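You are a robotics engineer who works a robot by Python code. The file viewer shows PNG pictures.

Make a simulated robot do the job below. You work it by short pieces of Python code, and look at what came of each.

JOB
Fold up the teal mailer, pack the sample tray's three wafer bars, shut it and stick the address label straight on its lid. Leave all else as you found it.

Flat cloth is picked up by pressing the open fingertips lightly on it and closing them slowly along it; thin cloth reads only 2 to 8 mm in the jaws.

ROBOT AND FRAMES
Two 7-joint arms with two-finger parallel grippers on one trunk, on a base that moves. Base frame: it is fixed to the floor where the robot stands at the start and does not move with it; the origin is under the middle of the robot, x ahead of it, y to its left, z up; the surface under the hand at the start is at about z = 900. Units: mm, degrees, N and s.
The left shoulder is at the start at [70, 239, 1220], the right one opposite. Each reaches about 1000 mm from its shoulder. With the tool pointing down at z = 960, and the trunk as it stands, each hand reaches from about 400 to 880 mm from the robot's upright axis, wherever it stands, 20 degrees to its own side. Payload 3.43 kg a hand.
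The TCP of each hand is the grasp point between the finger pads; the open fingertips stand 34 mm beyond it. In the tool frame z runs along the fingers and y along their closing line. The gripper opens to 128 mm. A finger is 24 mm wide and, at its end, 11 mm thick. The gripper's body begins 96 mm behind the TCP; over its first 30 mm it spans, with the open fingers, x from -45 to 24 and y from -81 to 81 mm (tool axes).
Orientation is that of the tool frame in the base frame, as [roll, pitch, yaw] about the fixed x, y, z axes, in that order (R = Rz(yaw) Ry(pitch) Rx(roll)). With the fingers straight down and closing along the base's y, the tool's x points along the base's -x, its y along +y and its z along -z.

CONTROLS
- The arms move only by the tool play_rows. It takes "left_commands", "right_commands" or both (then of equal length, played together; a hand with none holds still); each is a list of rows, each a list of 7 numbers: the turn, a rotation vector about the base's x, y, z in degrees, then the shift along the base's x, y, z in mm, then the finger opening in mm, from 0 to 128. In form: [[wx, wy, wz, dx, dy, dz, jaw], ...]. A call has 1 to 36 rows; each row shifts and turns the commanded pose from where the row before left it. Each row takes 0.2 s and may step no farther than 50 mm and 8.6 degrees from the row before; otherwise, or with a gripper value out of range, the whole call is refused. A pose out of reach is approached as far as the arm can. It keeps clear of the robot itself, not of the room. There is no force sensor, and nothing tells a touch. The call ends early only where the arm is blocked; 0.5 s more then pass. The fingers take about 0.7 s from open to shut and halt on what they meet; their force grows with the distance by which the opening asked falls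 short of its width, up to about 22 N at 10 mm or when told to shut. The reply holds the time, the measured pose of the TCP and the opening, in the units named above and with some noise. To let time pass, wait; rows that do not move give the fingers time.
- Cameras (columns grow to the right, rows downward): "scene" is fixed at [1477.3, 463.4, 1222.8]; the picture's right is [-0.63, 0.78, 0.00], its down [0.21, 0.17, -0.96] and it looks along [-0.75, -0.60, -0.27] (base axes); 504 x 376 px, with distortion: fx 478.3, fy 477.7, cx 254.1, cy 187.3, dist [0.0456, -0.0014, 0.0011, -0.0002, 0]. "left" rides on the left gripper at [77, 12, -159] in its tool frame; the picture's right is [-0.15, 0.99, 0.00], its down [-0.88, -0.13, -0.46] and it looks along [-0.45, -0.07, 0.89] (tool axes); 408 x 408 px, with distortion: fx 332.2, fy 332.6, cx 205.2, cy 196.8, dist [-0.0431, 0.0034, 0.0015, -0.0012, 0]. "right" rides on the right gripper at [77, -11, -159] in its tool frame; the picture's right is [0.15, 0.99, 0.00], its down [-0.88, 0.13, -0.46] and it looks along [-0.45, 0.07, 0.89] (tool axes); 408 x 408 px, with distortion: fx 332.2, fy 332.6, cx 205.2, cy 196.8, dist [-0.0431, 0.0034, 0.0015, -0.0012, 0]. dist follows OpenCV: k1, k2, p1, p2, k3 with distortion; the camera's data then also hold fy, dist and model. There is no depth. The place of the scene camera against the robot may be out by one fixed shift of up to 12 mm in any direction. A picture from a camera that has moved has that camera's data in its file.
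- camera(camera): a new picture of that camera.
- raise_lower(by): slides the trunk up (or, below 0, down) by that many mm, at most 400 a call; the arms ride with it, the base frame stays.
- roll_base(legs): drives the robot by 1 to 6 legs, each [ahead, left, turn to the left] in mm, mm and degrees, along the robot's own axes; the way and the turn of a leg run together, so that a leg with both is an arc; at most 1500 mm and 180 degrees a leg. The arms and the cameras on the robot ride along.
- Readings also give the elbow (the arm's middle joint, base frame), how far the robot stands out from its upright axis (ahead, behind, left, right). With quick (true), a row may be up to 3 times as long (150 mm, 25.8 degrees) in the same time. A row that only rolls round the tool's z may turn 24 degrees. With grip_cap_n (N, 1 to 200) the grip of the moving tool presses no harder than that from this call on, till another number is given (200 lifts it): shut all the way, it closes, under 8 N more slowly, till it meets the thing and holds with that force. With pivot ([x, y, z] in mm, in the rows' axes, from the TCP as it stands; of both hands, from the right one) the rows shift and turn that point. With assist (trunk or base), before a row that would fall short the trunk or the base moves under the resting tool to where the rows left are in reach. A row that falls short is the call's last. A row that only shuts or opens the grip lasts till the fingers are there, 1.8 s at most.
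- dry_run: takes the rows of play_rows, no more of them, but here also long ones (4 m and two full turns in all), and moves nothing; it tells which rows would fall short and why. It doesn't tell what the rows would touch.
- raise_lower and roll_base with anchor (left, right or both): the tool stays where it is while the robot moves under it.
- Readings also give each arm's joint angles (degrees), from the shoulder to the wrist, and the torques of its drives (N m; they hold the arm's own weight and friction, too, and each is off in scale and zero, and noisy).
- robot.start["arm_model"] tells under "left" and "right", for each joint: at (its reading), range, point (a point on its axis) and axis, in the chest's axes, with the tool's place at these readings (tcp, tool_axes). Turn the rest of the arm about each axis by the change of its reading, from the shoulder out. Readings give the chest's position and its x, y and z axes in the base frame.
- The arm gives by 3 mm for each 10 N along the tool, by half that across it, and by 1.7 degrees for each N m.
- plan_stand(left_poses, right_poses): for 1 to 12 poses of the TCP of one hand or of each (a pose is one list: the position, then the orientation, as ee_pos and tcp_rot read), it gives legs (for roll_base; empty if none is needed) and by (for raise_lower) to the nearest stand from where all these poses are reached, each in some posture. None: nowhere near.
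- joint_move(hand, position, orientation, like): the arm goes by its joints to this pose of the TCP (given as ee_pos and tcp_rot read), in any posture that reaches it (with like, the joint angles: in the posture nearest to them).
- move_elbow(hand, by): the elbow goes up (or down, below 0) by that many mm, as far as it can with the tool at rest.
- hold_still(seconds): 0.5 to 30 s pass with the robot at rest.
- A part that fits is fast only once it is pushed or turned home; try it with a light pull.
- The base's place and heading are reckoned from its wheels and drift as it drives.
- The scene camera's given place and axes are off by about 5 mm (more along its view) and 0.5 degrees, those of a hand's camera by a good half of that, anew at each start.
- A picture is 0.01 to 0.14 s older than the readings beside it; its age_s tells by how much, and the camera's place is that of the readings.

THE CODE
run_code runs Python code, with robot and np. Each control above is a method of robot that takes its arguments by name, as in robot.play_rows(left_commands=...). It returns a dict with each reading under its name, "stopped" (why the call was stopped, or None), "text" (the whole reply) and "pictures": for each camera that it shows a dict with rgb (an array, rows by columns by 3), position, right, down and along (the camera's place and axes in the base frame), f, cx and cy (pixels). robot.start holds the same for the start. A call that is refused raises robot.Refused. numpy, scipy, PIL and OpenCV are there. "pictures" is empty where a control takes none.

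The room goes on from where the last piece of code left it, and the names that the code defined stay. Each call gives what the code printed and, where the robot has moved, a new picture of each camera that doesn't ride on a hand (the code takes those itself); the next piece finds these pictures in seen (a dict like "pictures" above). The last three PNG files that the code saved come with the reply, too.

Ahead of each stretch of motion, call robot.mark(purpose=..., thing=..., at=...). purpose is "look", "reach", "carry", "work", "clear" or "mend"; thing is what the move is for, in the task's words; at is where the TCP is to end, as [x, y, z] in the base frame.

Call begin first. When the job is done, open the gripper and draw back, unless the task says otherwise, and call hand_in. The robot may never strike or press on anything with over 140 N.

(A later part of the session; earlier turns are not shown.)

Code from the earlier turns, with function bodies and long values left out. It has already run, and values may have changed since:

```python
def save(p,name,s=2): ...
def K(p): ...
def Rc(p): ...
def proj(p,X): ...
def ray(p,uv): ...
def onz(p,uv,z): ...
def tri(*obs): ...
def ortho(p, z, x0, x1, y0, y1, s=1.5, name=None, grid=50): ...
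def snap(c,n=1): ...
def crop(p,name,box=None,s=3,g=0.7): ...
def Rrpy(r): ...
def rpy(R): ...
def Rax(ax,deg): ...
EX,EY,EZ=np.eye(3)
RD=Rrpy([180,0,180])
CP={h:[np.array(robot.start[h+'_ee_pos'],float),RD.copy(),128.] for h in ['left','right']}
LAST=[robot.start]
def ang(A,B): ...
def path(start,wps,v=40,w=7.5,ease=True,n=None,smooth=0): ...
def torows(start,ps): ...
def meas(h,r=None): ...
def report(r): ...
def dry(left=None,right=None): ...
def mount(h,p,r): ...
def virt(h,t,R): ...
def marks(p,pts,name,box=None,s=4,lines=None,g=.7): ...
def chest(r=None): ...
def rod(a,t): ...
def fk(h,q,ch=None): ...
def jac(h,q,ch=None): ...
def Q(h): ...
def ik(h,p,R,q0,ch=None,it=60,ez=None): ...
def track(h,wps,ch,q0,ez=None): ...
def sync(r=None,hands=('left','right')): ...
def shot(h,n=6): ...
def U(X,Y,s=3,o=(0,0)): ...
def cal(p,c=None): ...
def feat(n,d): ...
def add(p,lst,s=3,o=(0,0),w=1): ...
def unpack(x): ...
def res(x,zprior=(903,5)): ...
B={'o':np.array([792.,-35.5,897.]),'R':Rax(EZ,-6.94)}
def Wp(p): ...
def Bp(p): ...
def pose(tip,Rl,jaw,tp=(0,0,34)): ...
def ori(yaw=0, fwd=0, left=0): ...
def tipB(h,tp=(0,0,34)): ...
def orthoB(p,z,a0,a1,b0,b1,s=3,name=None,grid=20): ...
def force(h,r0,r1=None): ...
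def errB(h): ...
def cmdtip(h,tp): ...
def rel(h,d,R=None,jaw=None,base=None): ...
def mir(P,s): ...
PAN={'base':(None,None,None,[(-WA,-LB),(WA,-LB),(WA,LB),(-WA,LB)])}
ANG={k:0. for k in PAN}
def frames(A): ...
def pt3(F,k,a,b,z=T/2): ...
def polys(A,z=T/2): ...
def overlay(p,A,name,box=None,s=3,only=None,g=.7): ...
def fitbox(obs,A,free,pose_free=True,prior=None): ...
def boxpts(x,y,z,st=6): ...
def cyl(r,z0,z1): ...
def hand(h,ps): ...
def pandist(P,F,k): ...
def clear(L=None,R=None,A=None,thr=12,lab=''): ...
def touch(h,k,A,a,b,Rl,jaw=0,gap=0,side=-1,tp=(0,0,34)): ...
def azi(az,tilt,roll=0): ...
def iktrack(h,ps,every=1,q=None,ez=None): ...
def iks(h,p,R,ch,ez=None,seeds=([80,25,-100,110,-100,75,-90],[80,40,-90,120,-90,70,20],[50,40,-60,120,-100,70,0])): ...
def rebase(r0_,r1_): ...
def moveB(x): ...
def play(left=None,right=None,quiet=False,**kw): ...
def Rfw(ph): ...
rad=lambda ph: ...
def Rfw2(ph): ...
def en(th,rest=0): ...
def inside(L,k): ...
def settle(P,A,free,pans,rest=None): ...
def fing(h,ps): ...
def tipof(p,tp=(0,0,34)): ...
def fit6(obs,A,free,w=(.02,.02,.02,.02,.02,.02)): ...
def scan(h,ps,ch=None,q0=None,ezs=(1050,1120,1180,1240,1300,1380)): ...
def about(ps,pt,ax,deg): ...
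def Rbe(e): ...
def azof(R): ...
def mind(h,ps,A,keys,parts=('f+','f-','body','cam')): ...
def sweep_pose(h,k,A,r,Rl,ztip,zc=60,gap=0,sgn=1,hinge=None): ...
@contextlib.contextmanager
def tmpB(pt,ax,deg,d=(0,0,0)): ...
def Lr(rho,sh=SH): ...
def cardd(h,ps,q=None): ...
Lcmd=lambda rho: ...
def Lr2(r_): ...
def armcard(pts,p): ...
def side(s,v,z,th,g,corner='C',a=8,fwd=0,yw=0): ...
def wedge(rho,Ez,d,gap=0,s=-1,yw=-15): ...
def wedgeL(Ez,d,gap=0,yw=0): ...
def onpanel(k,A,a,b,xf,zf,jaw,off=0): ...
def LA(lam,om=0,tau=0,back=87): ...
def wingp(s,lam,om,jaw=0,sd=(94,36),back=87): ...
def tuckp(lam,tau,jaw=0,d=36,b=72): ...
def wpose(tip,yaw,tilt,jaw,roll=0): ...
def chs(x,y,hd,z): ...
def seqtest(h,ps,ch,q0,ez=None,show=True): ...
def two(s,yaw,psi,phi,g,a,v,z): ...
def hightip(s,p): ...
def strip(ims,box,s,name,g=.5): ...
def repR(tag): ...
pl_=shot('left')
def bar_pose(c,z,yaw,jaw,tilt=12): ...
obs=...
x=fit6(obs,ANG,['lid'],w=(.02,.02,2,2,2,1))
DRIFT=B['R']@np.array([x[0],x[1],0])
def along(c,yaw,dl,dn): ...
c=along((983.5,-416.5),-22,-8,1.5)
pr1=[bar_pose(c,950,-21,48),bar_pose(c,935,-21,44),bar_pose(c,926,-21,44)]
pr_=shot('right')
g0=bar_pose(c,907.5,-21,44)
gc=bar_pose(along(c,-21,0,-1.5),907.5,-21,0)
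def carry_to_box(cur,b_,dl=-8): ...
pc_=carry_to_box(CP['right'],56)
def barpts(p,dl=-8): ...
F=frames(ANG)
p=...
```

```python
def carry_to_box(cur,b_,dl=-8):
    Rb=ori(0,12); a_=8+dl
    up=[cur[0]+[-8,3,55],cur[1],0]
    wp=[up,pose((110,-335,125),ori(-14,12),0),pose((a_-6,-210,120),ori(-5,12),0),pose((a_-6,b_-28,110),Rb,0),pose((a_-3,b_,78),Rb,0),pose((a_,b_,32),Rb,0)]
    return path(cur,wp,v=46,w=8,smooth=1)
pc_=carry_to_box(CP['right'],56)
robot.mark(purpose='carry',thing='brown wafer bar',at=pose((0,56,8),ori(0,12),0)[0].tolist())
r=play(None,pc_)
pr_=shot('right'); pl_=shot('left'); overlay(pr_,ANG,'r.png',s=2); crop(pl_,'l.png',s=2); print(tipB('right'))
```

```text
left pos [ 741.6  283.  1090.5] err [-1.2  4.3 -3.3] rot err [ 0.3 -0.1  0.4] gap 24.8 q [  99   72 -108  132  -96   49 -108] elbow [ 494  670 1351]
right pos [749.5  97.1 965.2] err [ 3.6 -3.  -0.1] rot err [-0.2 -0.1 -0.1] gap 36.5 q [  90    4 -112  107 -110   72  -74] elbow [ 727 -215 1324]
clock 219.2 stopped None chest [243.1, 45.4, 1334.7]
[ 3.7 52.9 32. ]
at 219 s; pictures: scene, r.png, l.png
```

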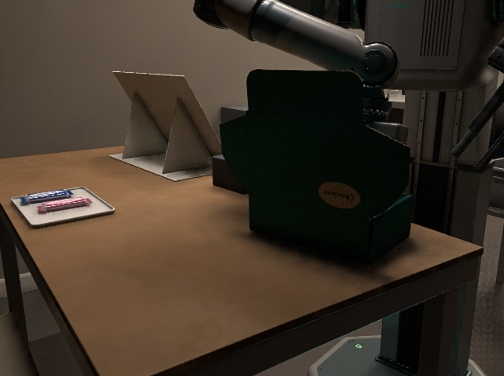

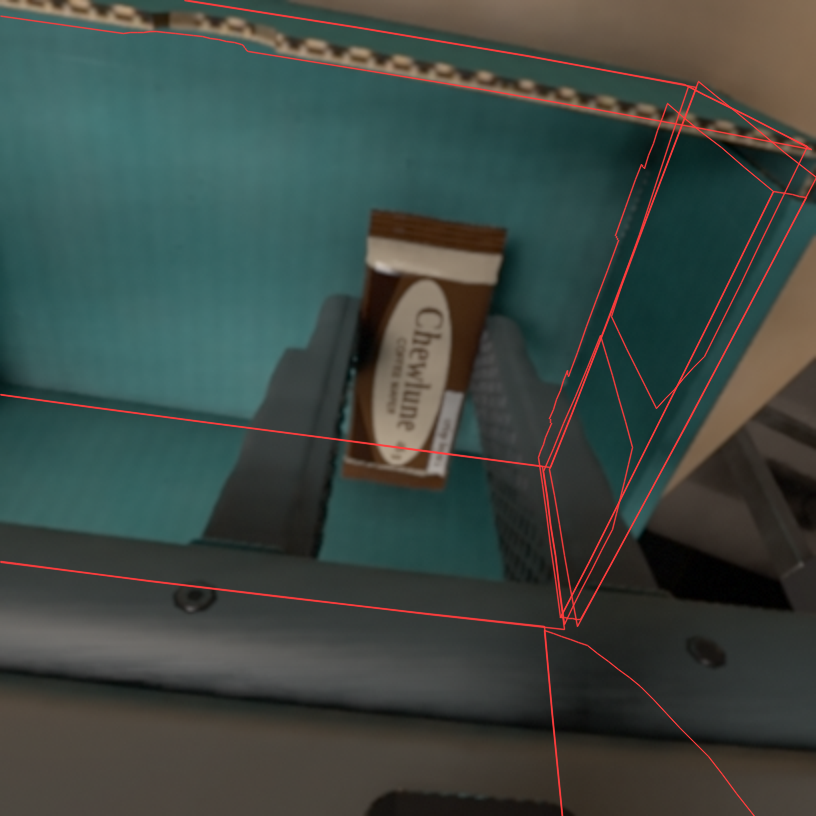

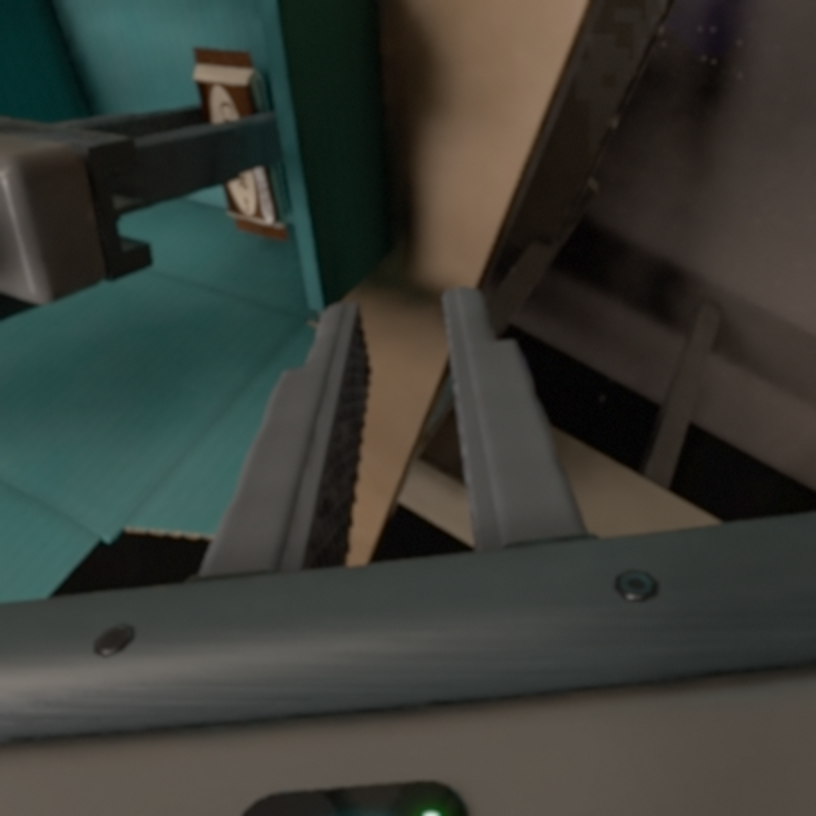

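```python
Rb=ori(0,12)
def place_and_return(b_,off,nxt):
    o=np.array(off,float)
    r=play(None,[pose(o+(0,b_,18),Rb,0),pose(o+(0,b_,10),Rb,0),pose(o+(0,b_,8),Rb,0)],quiet=True); print('placed at',tipB('right'))
    op=pose(o+(0,b_,8),Rb,50)
    robot.mark(purpose='clear',thing='wafer bar',at=pose(o+(-12,b_,70),Rb,50)[0].tolist())
    r=play(None,[op],quiet=True); print('gap',r['right_finger_gap'])
    if nxt is None: return
    robot.mark(purpose='reach',thing=nxt[1],at=nxt[0][0].tolist())
    wp=[pose((-14,b_,78),Rb,50),pose((-10,b_-30,112),Rb,50),pose((-2,-205,120),ori(-5,12),50),pose((100,-340,120),ori(-14,12),52),nxt[0]]
    ps=path(op,wp,v=46,w=8,smooth=1)
    for p in ps[:9]: clear(None,p,dict(ANG),8) if min(mind('right',p,ANG,[k for k in PAN if k!='base']),99)<10 else None
    return play(None,ps)
cP=along((963,-464),-18,-4,0)
r=place_and_return(56,(-3,3,0),(bar_pose(cP,945,-18,56),'pink wafer bar'))
pr_=shot('right'); pl_=shot('left'); ortho(cal(pr_),912,890,1090,-590,-340,3,'o.png',25); crop(pr_,'r.png',s=2); crop(pl_,'l.png',s=2)
```

```text
placed at [-1.1 57.2  7.2]
gap 50.9
left pos [ 741.   280.8 1091.5] err [-1.8  2.1 -2.3] rot err [ 0.3 -0.1  0.4] gap 24.8 q [  98   72 -108  132  -97   48 -108] elbow [ 495  670 1349]
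right pos [ 944.  -460.4  975.9] err [-1.8 -2.  -2.4] rot err [-0.4 -0.4  0. ] gap 55.8 q [  92   49 -117   73  -90   57 -138] elbow [ 587 -517 1336]
clock 225.6 stopped None chest [243.3, 42.6, 1339.3]
at 226 s; pictures: scene, o.png, r.png, l.png
```

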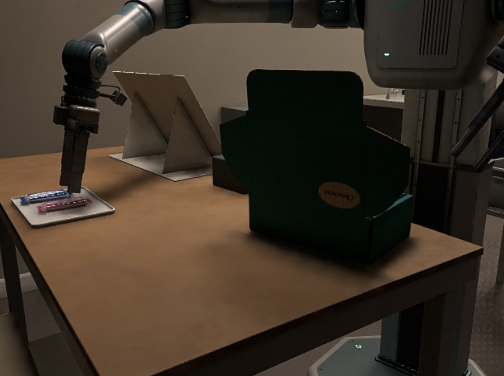

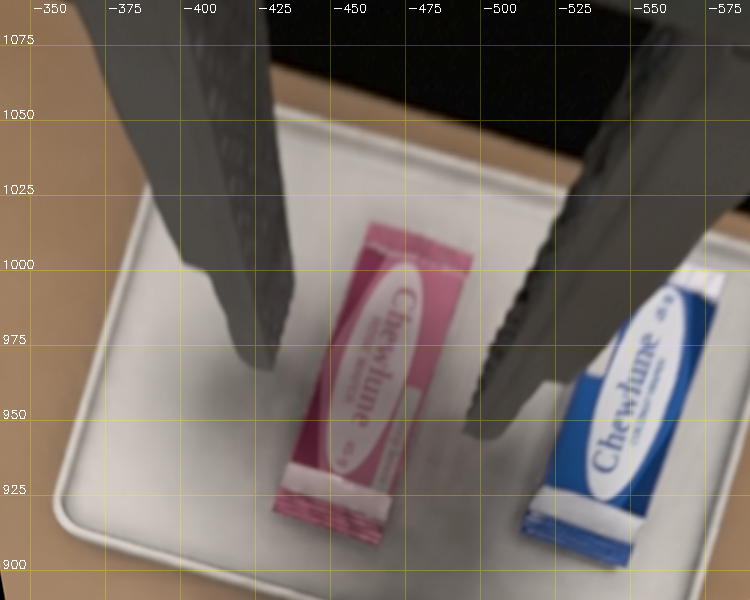

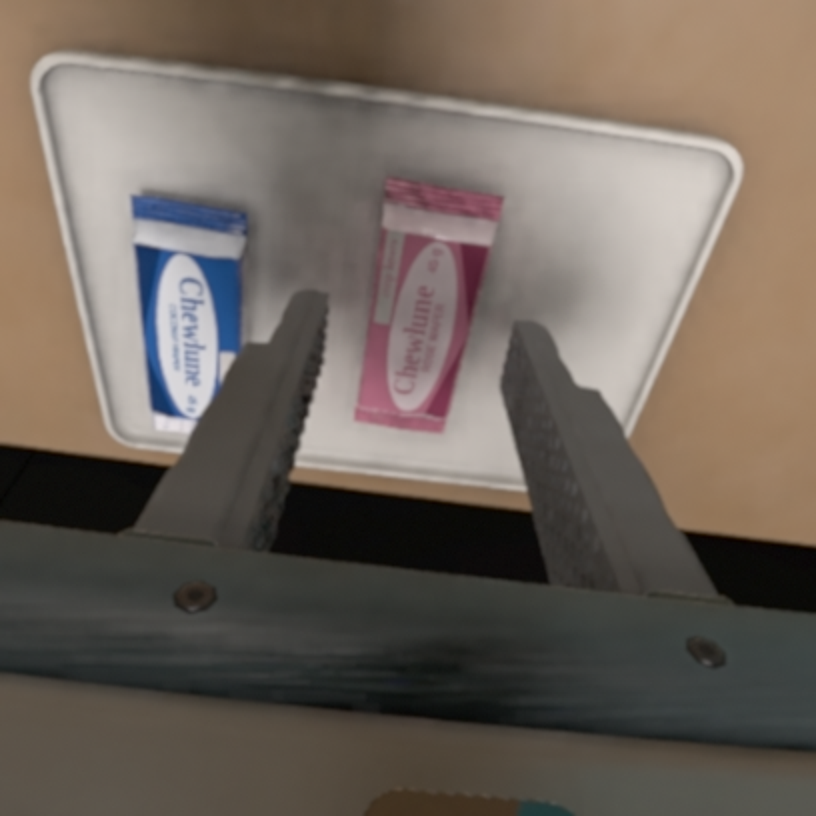

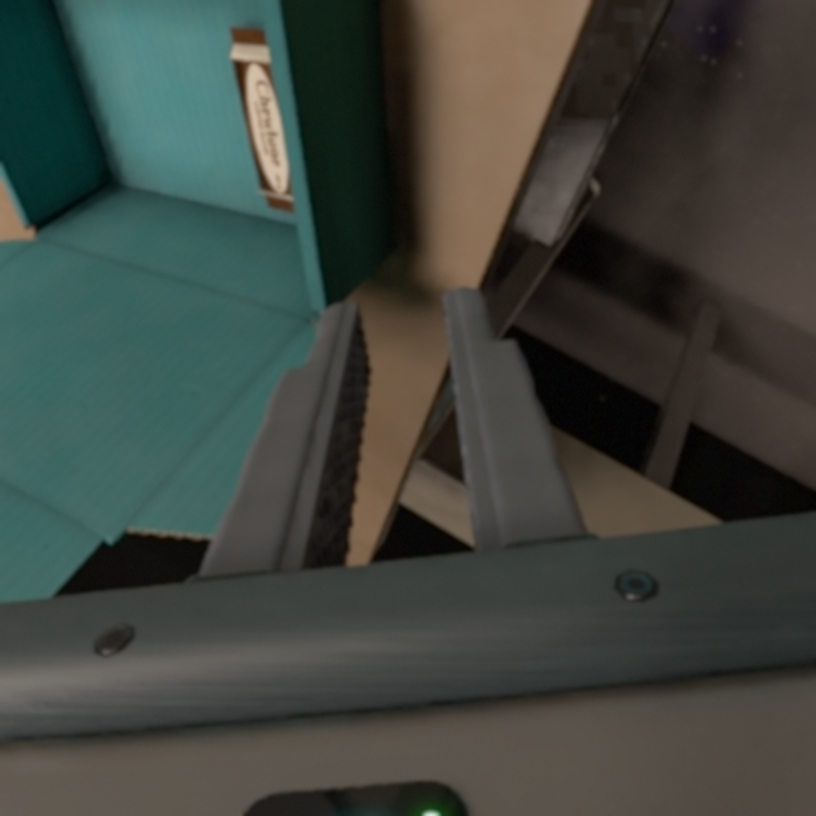

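```python
sync(LAST[0],('right',))
c=along((962,-464.7),-18.5,-8,0)
r=play(None,[bar_pose(c,928,-18.5,52),bar_pose(c,914,-18.5,48),bar_pose(c,908,-18.5,48)],quiet=True); print(meas('right')[0]-CP['right'][0])
r=play(None,[bar_pose(c,908,-18.5,0)],quiet=True); print('gap',r['right_finger_gap'],tipB('right'))
assert 30<r['right_finger_gap']<41
robot.mark(purpose='carry',thing='pink wafer bar',at=pose((0,0,8),Rb,0)[0].tolist())
r=play(None,carry_to_box(CP['right'],0))
pr_=shot('right'); overlay(pr_,ANG,'r.png',s=2); print(tipB('right'))
```

```text
[ 1.3 -0.   0.9]
gap 36.6 [ 199.  -506.7    9.4]
left pos [ 741.4  283.2 1089.8] err [-1.4  4.5 -4. ] rot err [ 0.3 -0.1  0.4] gap 24.8 q [  98   72 -109  132  -97   48 -108] elbow [ 496  671 1355]
right pos [747.6  44.4 969.7] err [1.3 0.3 4.4] rot err [0.1 0.2 0.1] gap 36.6 q [  91   11 -114  112 -111   70  -75] elbow [ 722 -269 1335]
clock 232.2 stopped None chest [242.8, 45.1, 1341.8]
[ 1.2  0.4 36.4]
at 232 s; pictures: scene, r.png
```

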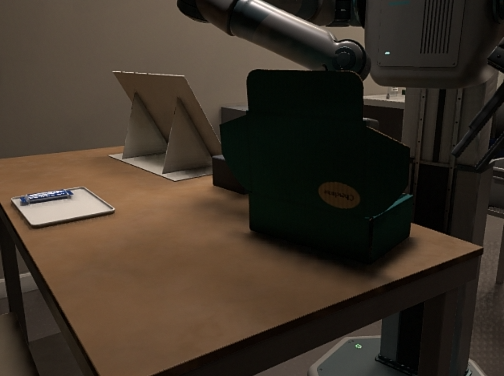

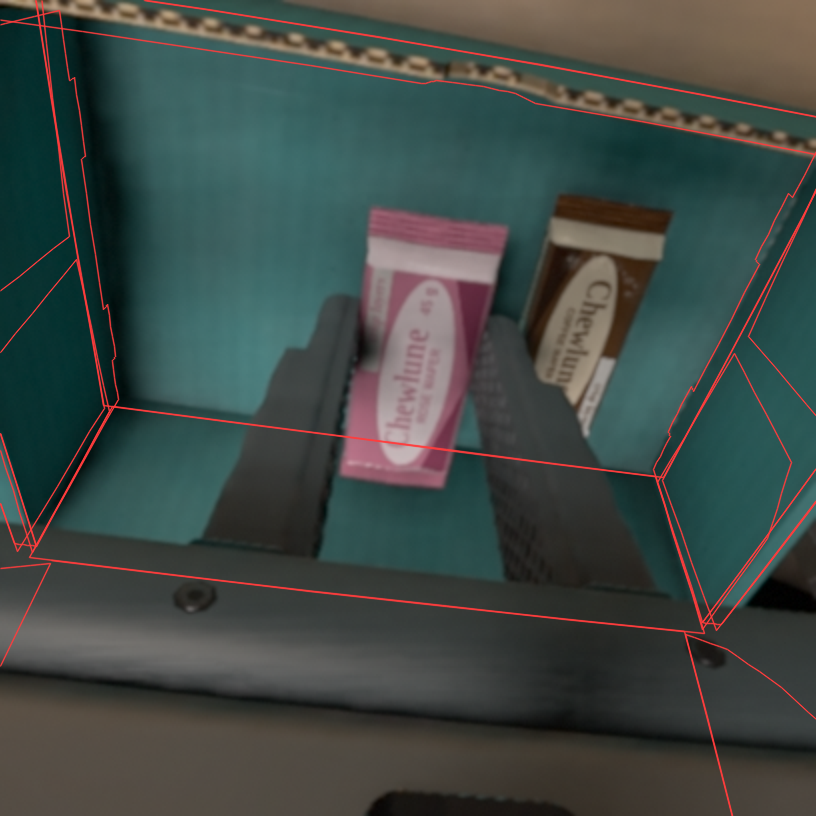

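```python
cB=along((956,-548),-19.5,-8,0)
print(cardd('right',path(CP['right'],[pose((100,-340,120),ori(-14,12),52),bar_pose(cB,945,-19.5,56),bar_pose(cB,908,-19.5,56)],v=60)[-6:]))
r=place_and_return(0,(-1,-2,-2.5),(bar_pose(cB,945,-19.5,56),'blue wafer bar'))
pr_=shot('right'); pl_=shot('left'); ortho(cal(pr_),912,890,1090,-640,-390,3,'o.png',25); crop(pl_,'l.png',s=2)
```

```text
[(163, 121), (154, 111), (147, 122), (138, 149), (124, 176), (107, 189)] [ 896. -527. 1172.]
None
placed at [-0.5 -0.5  8.9]
gap 50.4
left pos [ 741.8  281.6 1090. ] err [-1.   2.9 -3.8] rot err [ 0.3 -0.1  0.4] gap 24.8 q [  98   72 -108  132  -97   48 -108] elbow [ 494  671 1352]
right pos [ 936.9 -538.1  981.1] err [1.7 2.5 2.8] rot err [0.3 0.2 0. ] gap 55.9 q [  91   52 -115   65  -85   58 -150] elbow [ 570 -531 1332]
clock 238.8 stopped None chest [242.2, 42.5, 1341.1]
at 239 s; pictures: scene, o.png, l.png
```

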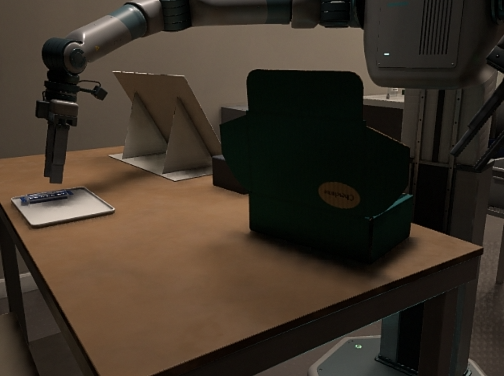

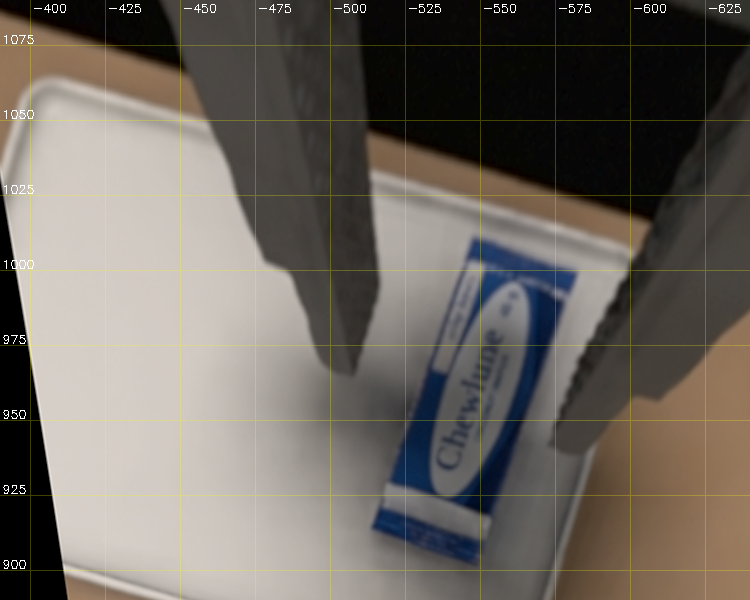

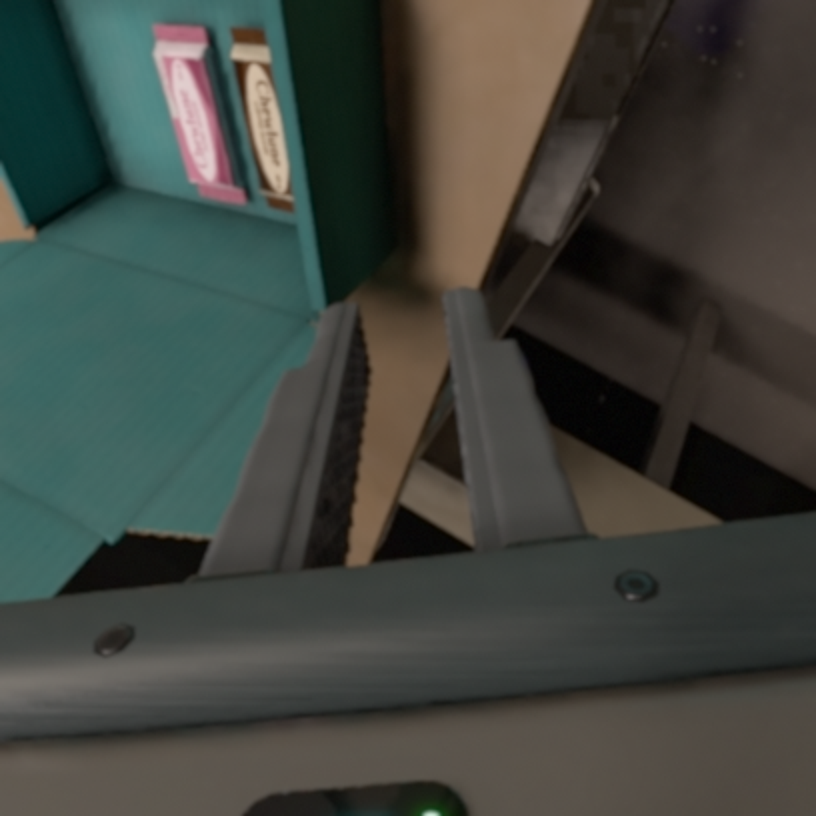

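```python
sync(LAST[0],('right',))
c=along((956.5,-548.3),-19,-8,0); c1=along(c,-19,0,1.5)
r=play(None,[bar_pose(c1,930,-19,50),bar_pose(c1,915,-19,46),bar_pose(c1,908,-19,46)],quiet=True); print(meas('right')[0]-CP['right'][0])
r=play(None,[bar_pose(c,908,-19,0)],quiet=True); print('gap',r['right_finger_gap'],tipB('right'))
assert 30<r['right_finger_gap']<41
robot.mark(purpose='carry',thing='blue wafer bar',at=pose((0,-58,8),Rb,0)[0].tolist())
pc_=carry_to_box(CP['right'],-58); F=frames(ANG)
print([int(min(pandist(tipof(p)+boxpts((-44,60),(-18,18),(-5,14),6),F,k) for k in PAN if k!='base')) for p in pc_])
r=play(None,pc_)
pr_=shot('right'); overlay(pr_,ANG,'r.png',s=2); print(tipB('right'))
```

```text
[-0.1  0.5  0.9]
gap 36.4 [ 191.5 -593.7    8.3]
[409, 387, 349, 306, 262, 220, 178, 139, 105, 72, 40, 25, 28, 26, 18, 19, 16]
left pos [ 741.3  283.1 1091. ] err [-1.5  4.4 -2.8] rot err [ 0.3 -0.1  0.4] gap 24.8 q [  98   72 -108  132  -96   49 -108] elbow [ 497  670 1350]
right pos [747.1 -17.4 964.3] err [ 0.4 -3.5 -1. ] rot err [-0.1 -0.2  0.3] gap 36.7 q [  92   19 -116  118 -114   69  -77] elbow [ 707 -328 1337]
clock 245.8 stopped None chest [242.9, 45.0, 1338.7]
[  0.5 -61.5  31.1]
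at 246 s; pictures: scene, r.png
```

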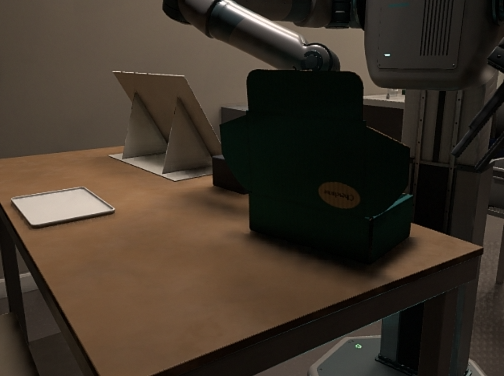

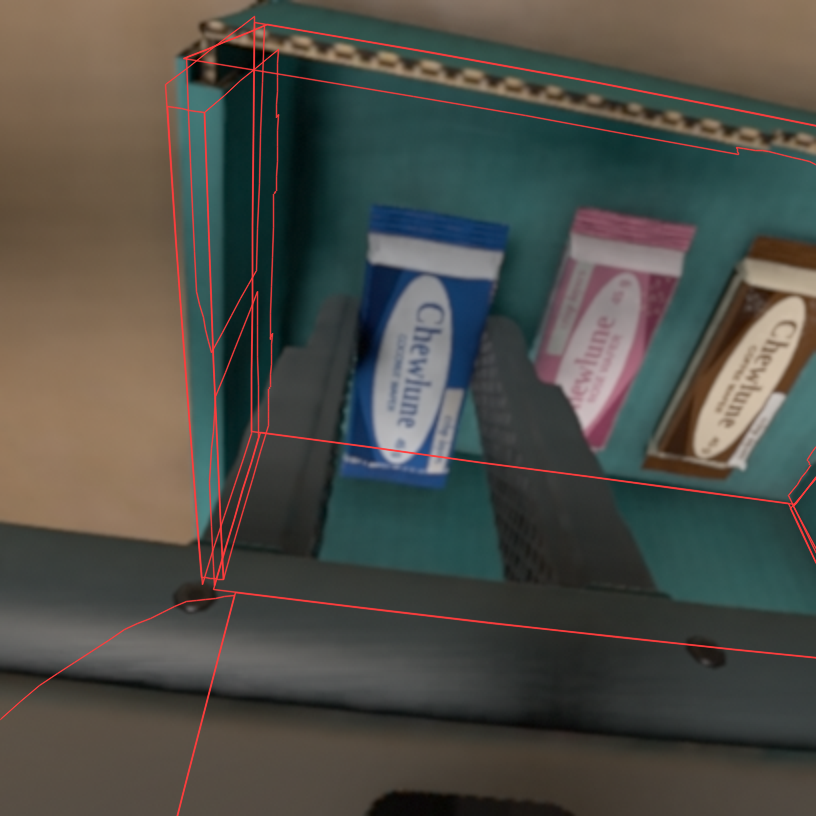

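```python
place_and_return(-58,(-2,4,0),None)
ps=path(CP['right'],[pose((-14,-56,80),Rb,50),pose((5,-110,190),ori(-25,6),40)],v=46,w=8,smooth=1)
for p in ps[2:]: clear(None,p,ANG,20)
r=play(None,ps[:3],quiet=True); prIn=shot('right'); crop(prIn,'r0.png',s=2)
robot.mark(purpose='reach',thing='lid wings of the mailer',at=wingp(-1,92,0)[0].tolist())
r=play(None,ps[3:],quiet=True); r0=r
r=robot.roll_base(legs=[[-82,0,0]]); LAST[0]=r; rebase(r0,r); report(r); print(r['robot x, y, heading'],r['stopped'])
pl_=shot('left'); pr_=shot('right'); ps_=shot('scene')
overlay(pl_,ANG,'l.png',s=2); overlay(pr_,ANG,'r.png',s=2)
```

```text
placed at [ -2.8 -56.7   6.8]
gap 50.6
 
 
 
 
left pos [ 661.5  285.  1090.1] err [-8.   8.3 -3.7] rot err [0.2 0.  0.7] gap 24.8 q [  98   72 -108  132  -96   49 -108] elbow [ 416  672 1350]
right pos [ 674.7  -62.3 1123.8] err [-5.8  5.6 -0. ] rot err [0.1 0.  0.6] gap 39.3 q [ 106   29 -106  120  -88   76  -68] elbow [ 585 -390 1434]
clock 252.0 stopped None chest [163.6, 47.9, 1338.4]
[160.6, 45.1, -2.5] None
at 252 s; pictures: scene, r0.png, l.png, r.png
```

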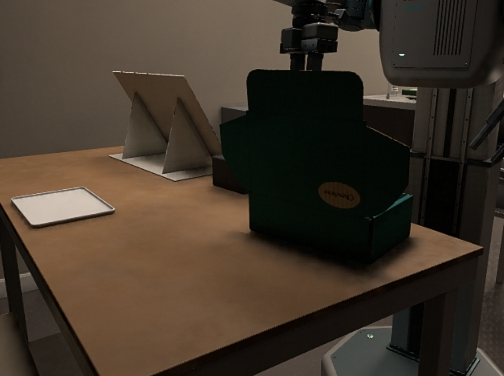

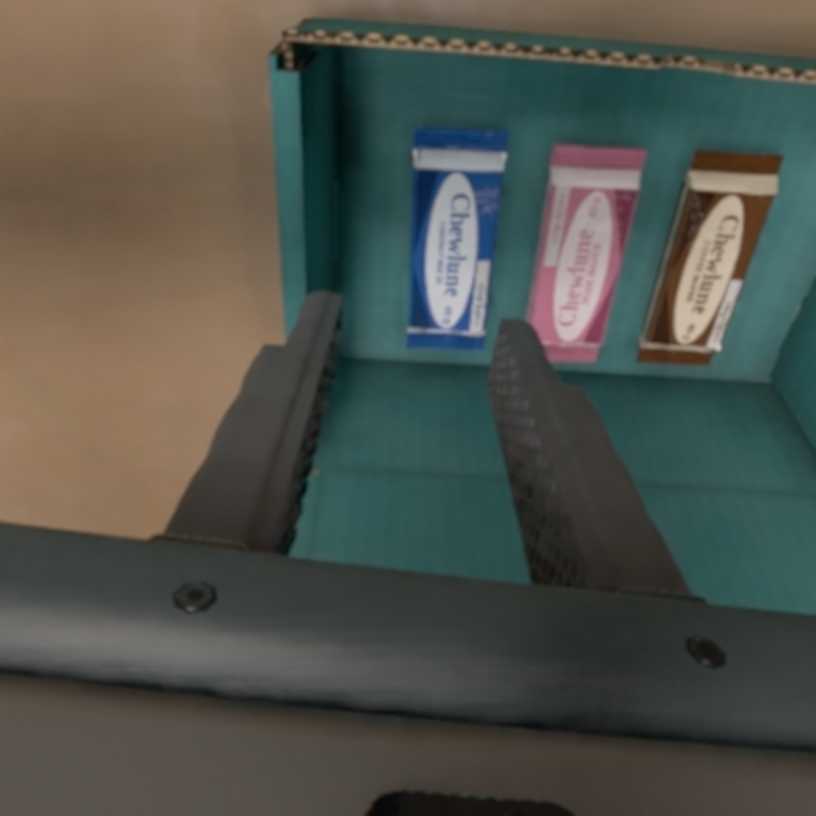

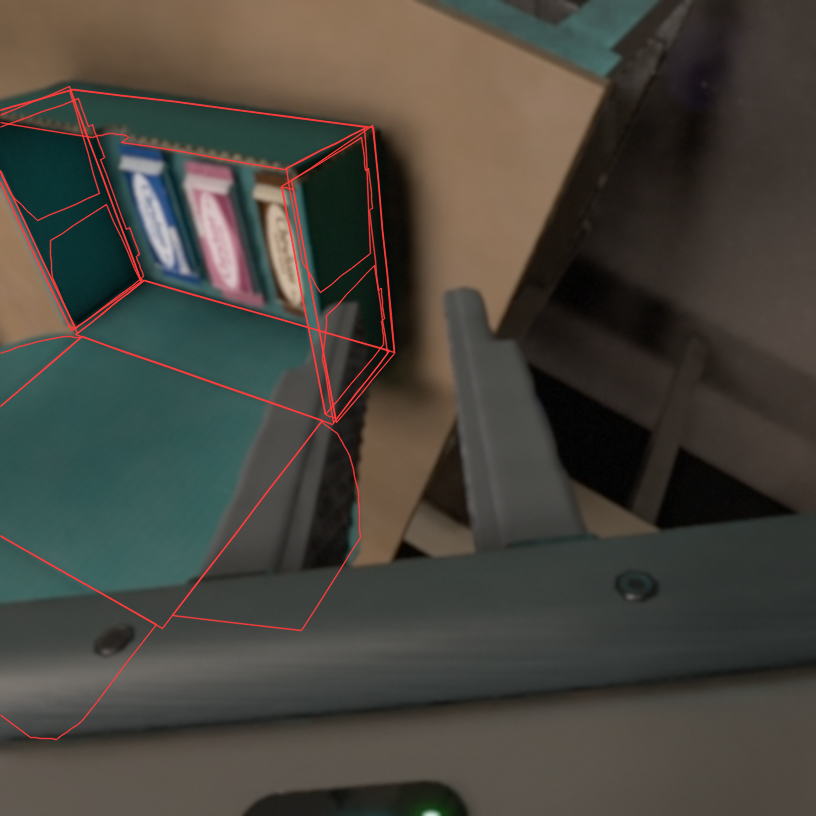

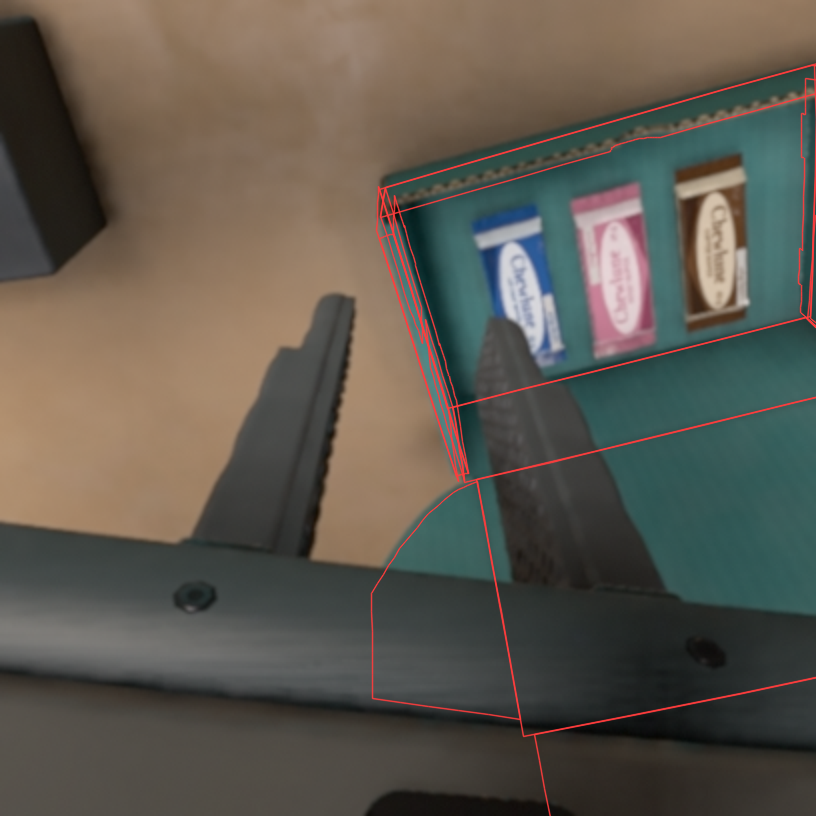

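```python
rr=robot.camera(camera='left'); print([k for k in rr.keys()]); print({k:v for k,v in rr.items() if k not in('text','pictures')})
crop(pl_,'l.png',s=2.5,g=.55); crop(pr_,'r.png',s=2.5,g=.55)
```

```text
['stopped', 'text', 'taken', 'pictures']
{'stopped': None, 'taken': ''}
at 252 s; pictures: l.png, r.png
```

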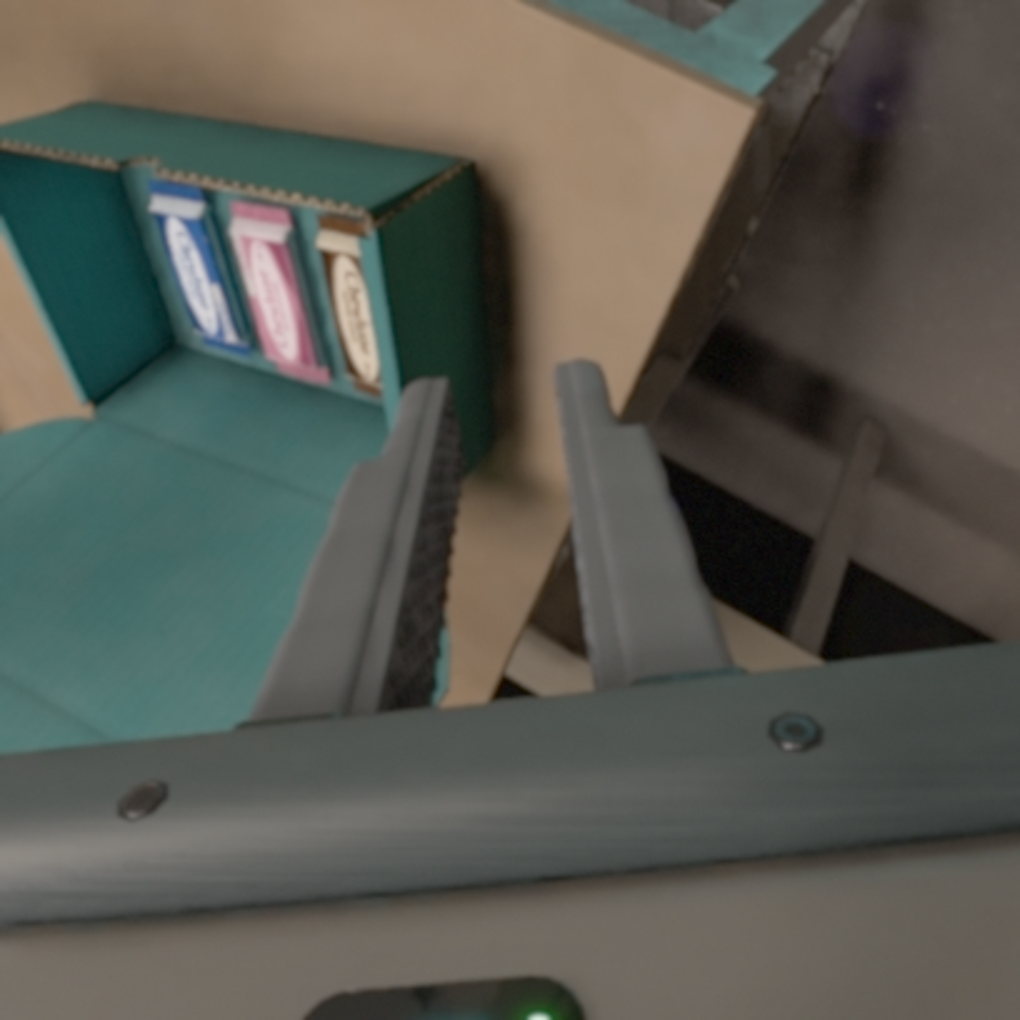

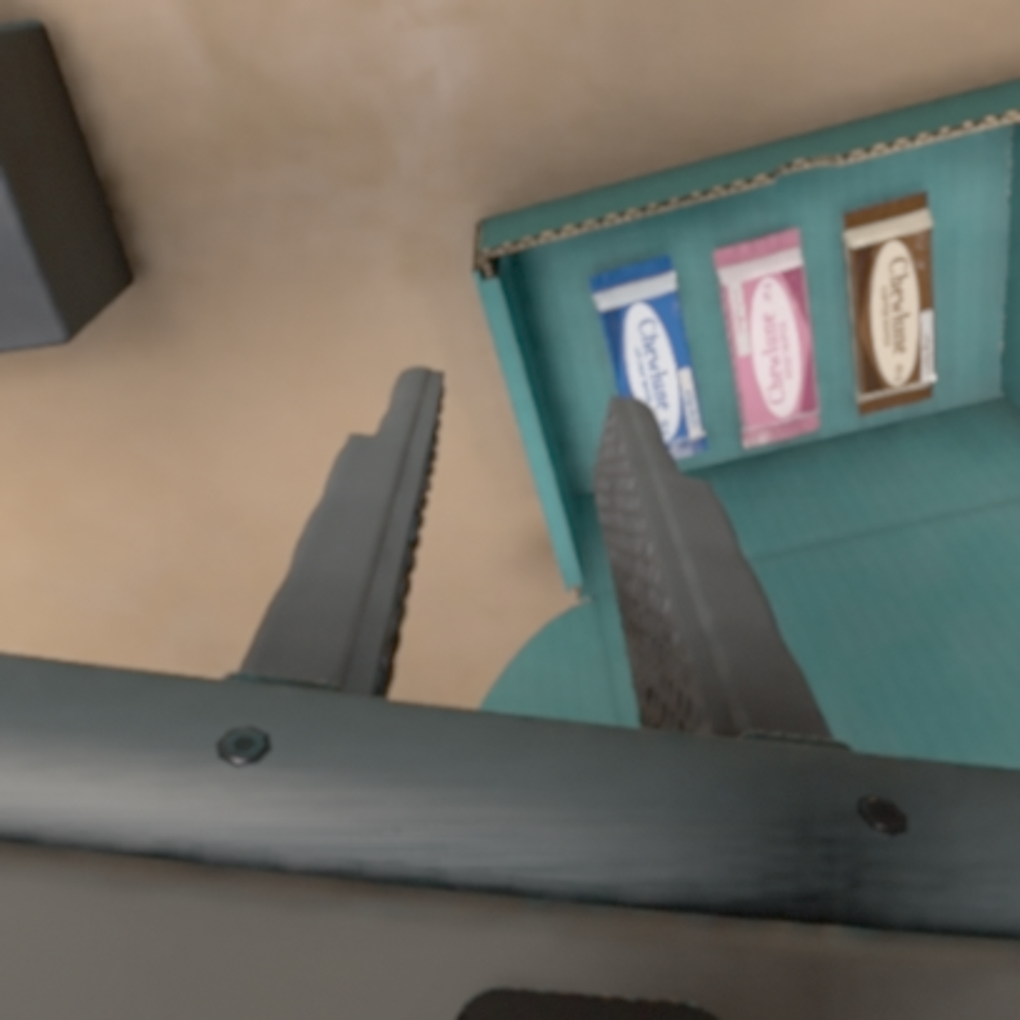

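```python
sync(LAST[0])
s_=2.5
obs=[(pl_,'outL',-78,120.3,U(473,163,s_)),(pl_,'outL',-78,194.5,U(377,226,s_)),(pl_,'front',-150.8,116.8,U(369,217,s_)),(pl_,'base',-77,-119,U(88,102,s_)),(pl_,'outR',78,-194.5,U(84,408,s_)),(pl_,'base',75.3,-112.5,U(177,345,s_)),
(pr_,'outR',-78,-194.5,U(478,269,s_)),(pr_,'outR',78,-194.5,U(569,591,s_)),(pr_,'outR',-78,-120.3,U(482,223,s_)),(pr_,'front',-150.8,-116.8,U(484,256,s_)),(pr_,'base',75.3,112.5,U(1002,397,s_)),(pr_,'back',150.8,-109.5,U(590,599,s_))]
x=fit6(obs,ANG,['front','back'],w=(.02,.02,.5,.5,.5,.02)); moveB([x[0],x[1],x[5]]); ANG.update(front=x[6],back=x[7])
overlay(ps_,ANG,'s.png',box=(200,40,440,290),s=4,g=.55); overlay(pl_,ANG,'l.png',s=2); overlay(pr_,ANG,'r.png',s=2)
```

```text
shift [-1.6  2.1  0.6] rpy [-0.2 -0.8 -1.6] {'front': 86.0, 'back': 84.7} res [ 1.  -1.1 -0.3  0.9 -0.8 -0.   0.9 -0.2 -0.7 -0.3  0.9  0.3 -0.3 -0.1  0.4  1.3 -1.3 -1.4 -0.1  0.1 -1.3  1.2  2.1 -0.6]
B [751.7  46.2 900. ] -1.16
at 252 s; pictures: s.png, l.png, r.png
```

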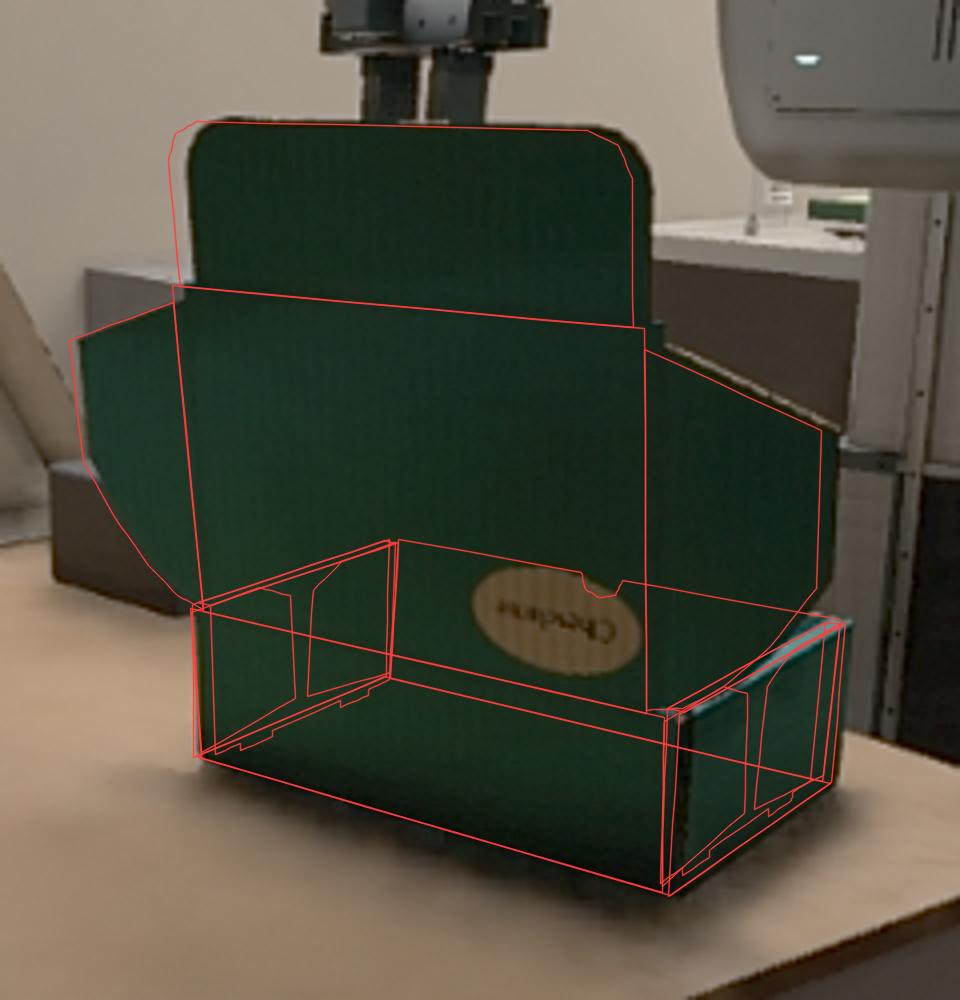

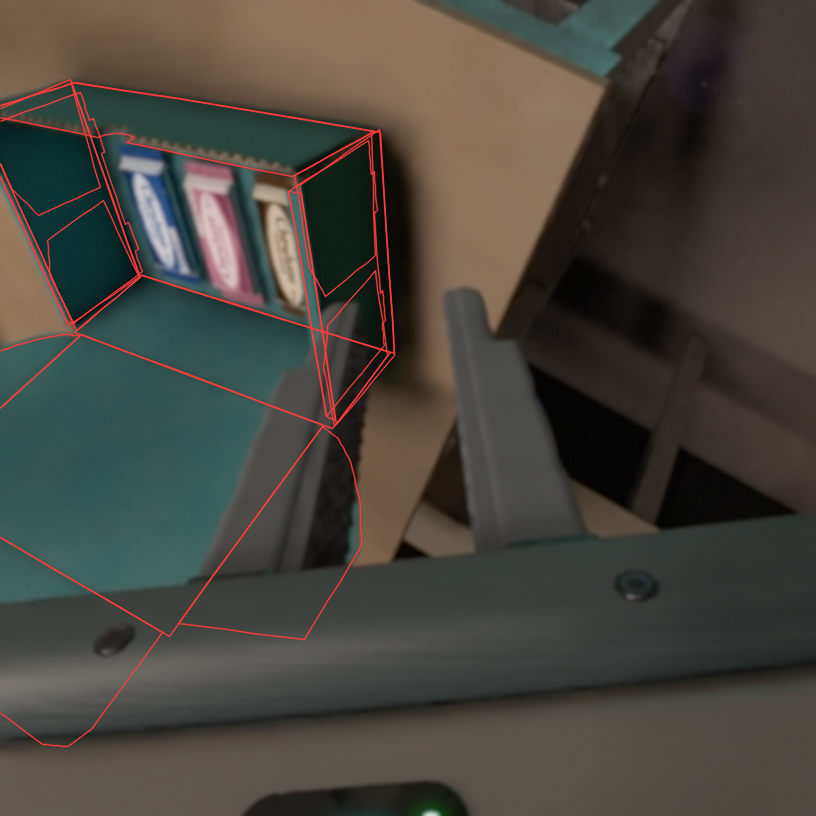

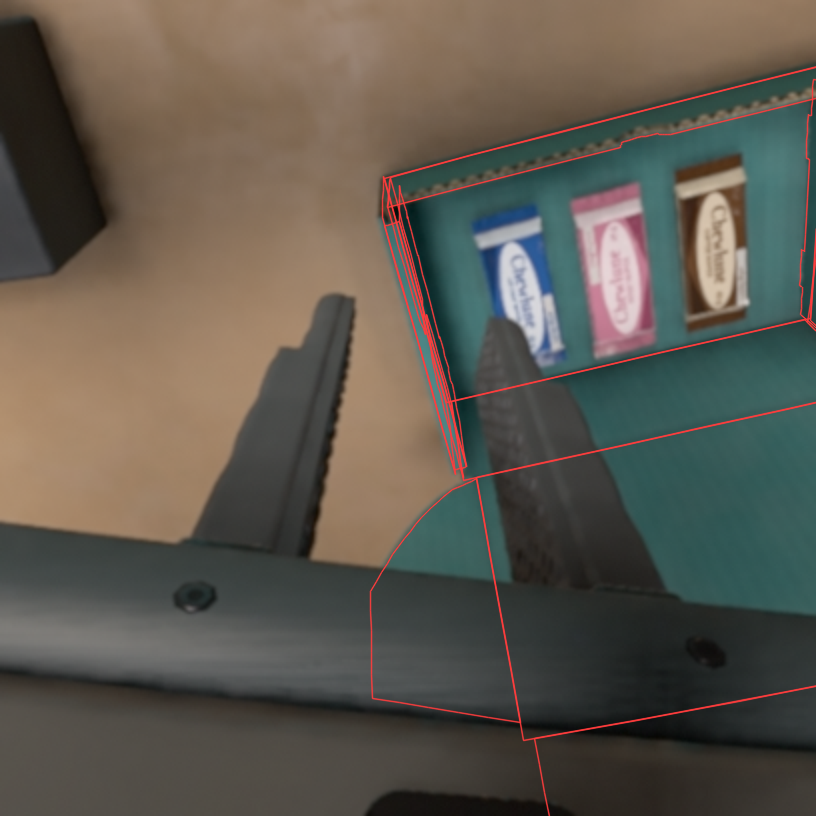

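```python
ANG.update(back=86,lid=-.5,front=85,wingL=0,wingR=0)
def wp_(s,lam,om,jaw=0,ds=0,back=86): return wingp(s,lam,om,jaw,(97+ds,36),back)
pre={s:wp_(s,94.5,0,38,62) for s in(1,-1)}
pl1=path(CP['left'],[pose((20,175,255),Rax(EX,-8)@Rax(EZ,62)@RD,38),pose((75,148,268),Rax(EZ,86)@RD,38),pre[1]],v=42,w=8.2,smooth=1)
pr1=path(CP['right'],[pose((20,-140,255),Rax(EZ,-66)@RD,38),pose((75,-146,268),Rax(EZ,-86)@RD,38),pre[-1]],v=42,w=8.2,n=len(pl1),smooth=1)
for a_,b_ in zip(pl1,pr1): print(np.round(tipof(a_)),np.round(tipof(b_)),end=' '); clear(a_,b_,ANG,20)
def wingseq(s):
    o=[wp_(s,94.5,0,38,30),wp_(s,94.5,0,38,0)]
    for om in np.linspace(8,100,13): o.append(wp_(s,94.5-om*.06,om))
    for lam in np.linspace(82,42,7): o.append(wp_(s,lam,100 if lam>55 else 96,back=87))
    return o
d_=dry(pl1,pr1)
WL,WR=wingseq(1),wingseq(-1)
iktrack('left',pl1+WL,4); iktrack('right',pr1+WR,4)
d_=dry(pl1[1::2]+WL,pr1[1::2]+WR)
```

```text
[-77. 218. 169.] [ -63. -113.  196.]  hands:234
[-64. 213. 179.] [ -52. -116.  203.]  hands:226
[-50. 207. 191.] [ -40. -120.  212.]  hands:219
[-36. 201. 203.] [ -27. -125.  221.]  hands:215
[-22. 195. 216.] [ -15. -129.  230.]  hands:210
[ -9. 189. 228.] [  -2. -133.  239.]  hands:187
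[  5. 182. 240.] [  10. -137.  248.]  hands:167
[ 18. 176. 251.] [  24. -140.  255.]  hands:149
[ 34. 168. 258.] [  40. -142.  260.]  hands:130
[ 51. 160. 262.] [  56. -144.  264.]  hands:112
[ 68. 153. 261.] [  72. -145.  261.]  hands:96
[ 83. 148. 250.] [  85. -146.  249.]  hands:89
[ 94. 145. 234.] [  94. -145.  234.]  hands:87
every row is in reach
l 0 e0 [  99   69 -107  131  -96   51 -103] [ 436  667 1356]
l 4 e0 [ 105   53 -104  118  -85   68  -74] [ 525  600 1404]
l 8 e0 [ 109   38 -105   97  -73   80  -54] [ 588  513 1445]
l 12 e0 [ 106   26 -108   77  -70   86  -41] [ 632  428 1437]
l 16 e0 [ 103   27 -111   83  -74   79  -21] [ 633  439 1412]
l 20 e0 [ 104   28 -113   90  -75   76   14] [ 629  445 1423]
l 24 e0 [ 106   27 -114   94  -77   73   50] [ 629  440 1432]
l 28 e0 [ 108   28 -116  104  -86   67   85] [ 624  444 1444]
l 32 e0 [ 104   29 -122  130 -133   74  125] [ 629  450 1414]
l 34 e0 [  96   26 -127  136 -155   89  132] [ 642  433 1359]
r 0 e0 [ 106   29 -106  118  -87   76  -68] [ 590 -388 1437]
r 4 e0 [ 107   29 -104  106  -79   80  -57] [ 587 -386 1449]
r 8 e0 [ 109   26 -105   92  -73   83  -46] [ 592 -370 1459]
r 12 e0 [ 105   20 -107   74  -70   86  -41] [ 616 -329 1434]
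r 16 e0 [ 101   22 -109   80  -74   79  -22] [ 616 -341 1409]
r 20 e0 [ 103   23 -111   87  -75   76   14] [ 612 -347 1422]
r 24 e0 [ 105   22 -113   91  -76   73   49] [ 612 -342 1433]
r 28 e0 [ 108   22 -116  101  -85   67   84] [ 606 -344 1448]
r 32 e0 [ 105   22 -123  127 -131   72  126] [ 611 -346 1426]
r 34 e0 [  97   19 -127  133 -153   87  135] [ 626 -328 1372]
every row is in reach
at 252 s; pictures: scene
```

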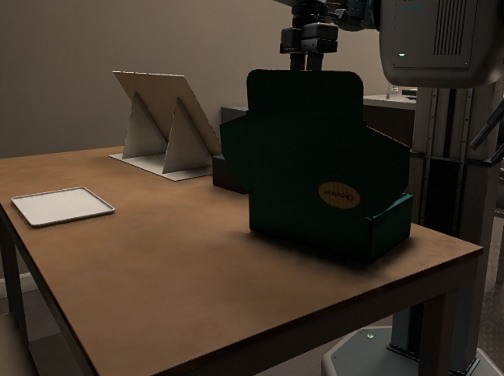

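```python
robot.mark(purpose='reach',thing='lid wings of the mailer',at=wp_(-1,94.5,0)[0].tolist())
r=play(pl1,pr1,grip_cap_n=200)
pl_=shot('left'); pr_=shot('right'); ps_=shot('scene')
A=LA(94.5,0,0,86)
overlay(pl_,A,'l.png',s=2.5,g=.6); overlay(pr_,A,'r.png',s=2.5,g=.6); overlay(ps_,A,'s.png',box=(200,0,440,290),s=3,g=.55)
```

```text
left pos [ 851.6  190.4 1167.7] err [ 0.2  0.7 -0. ] rot err [-0.2 -0.1 -0.1] gap 38.0 q [ 108   26 -110   78  -69   84  -41] elbow [ 628  429 1445]
right pos [ 844.7 -101.3 1165.1] err [-0.9 -0.1 -2.6] rot err [-0.1  0.2 -0. ] gap 38.6 q [ 105   20 -107   74  -70   86  -40] elbow [ 614 -334 1433]
clock 255.9 stopped None chest [163.2, 46.2, 1338.2]
at 256 s; pictures: scene, l.png, r.png, s.png
```

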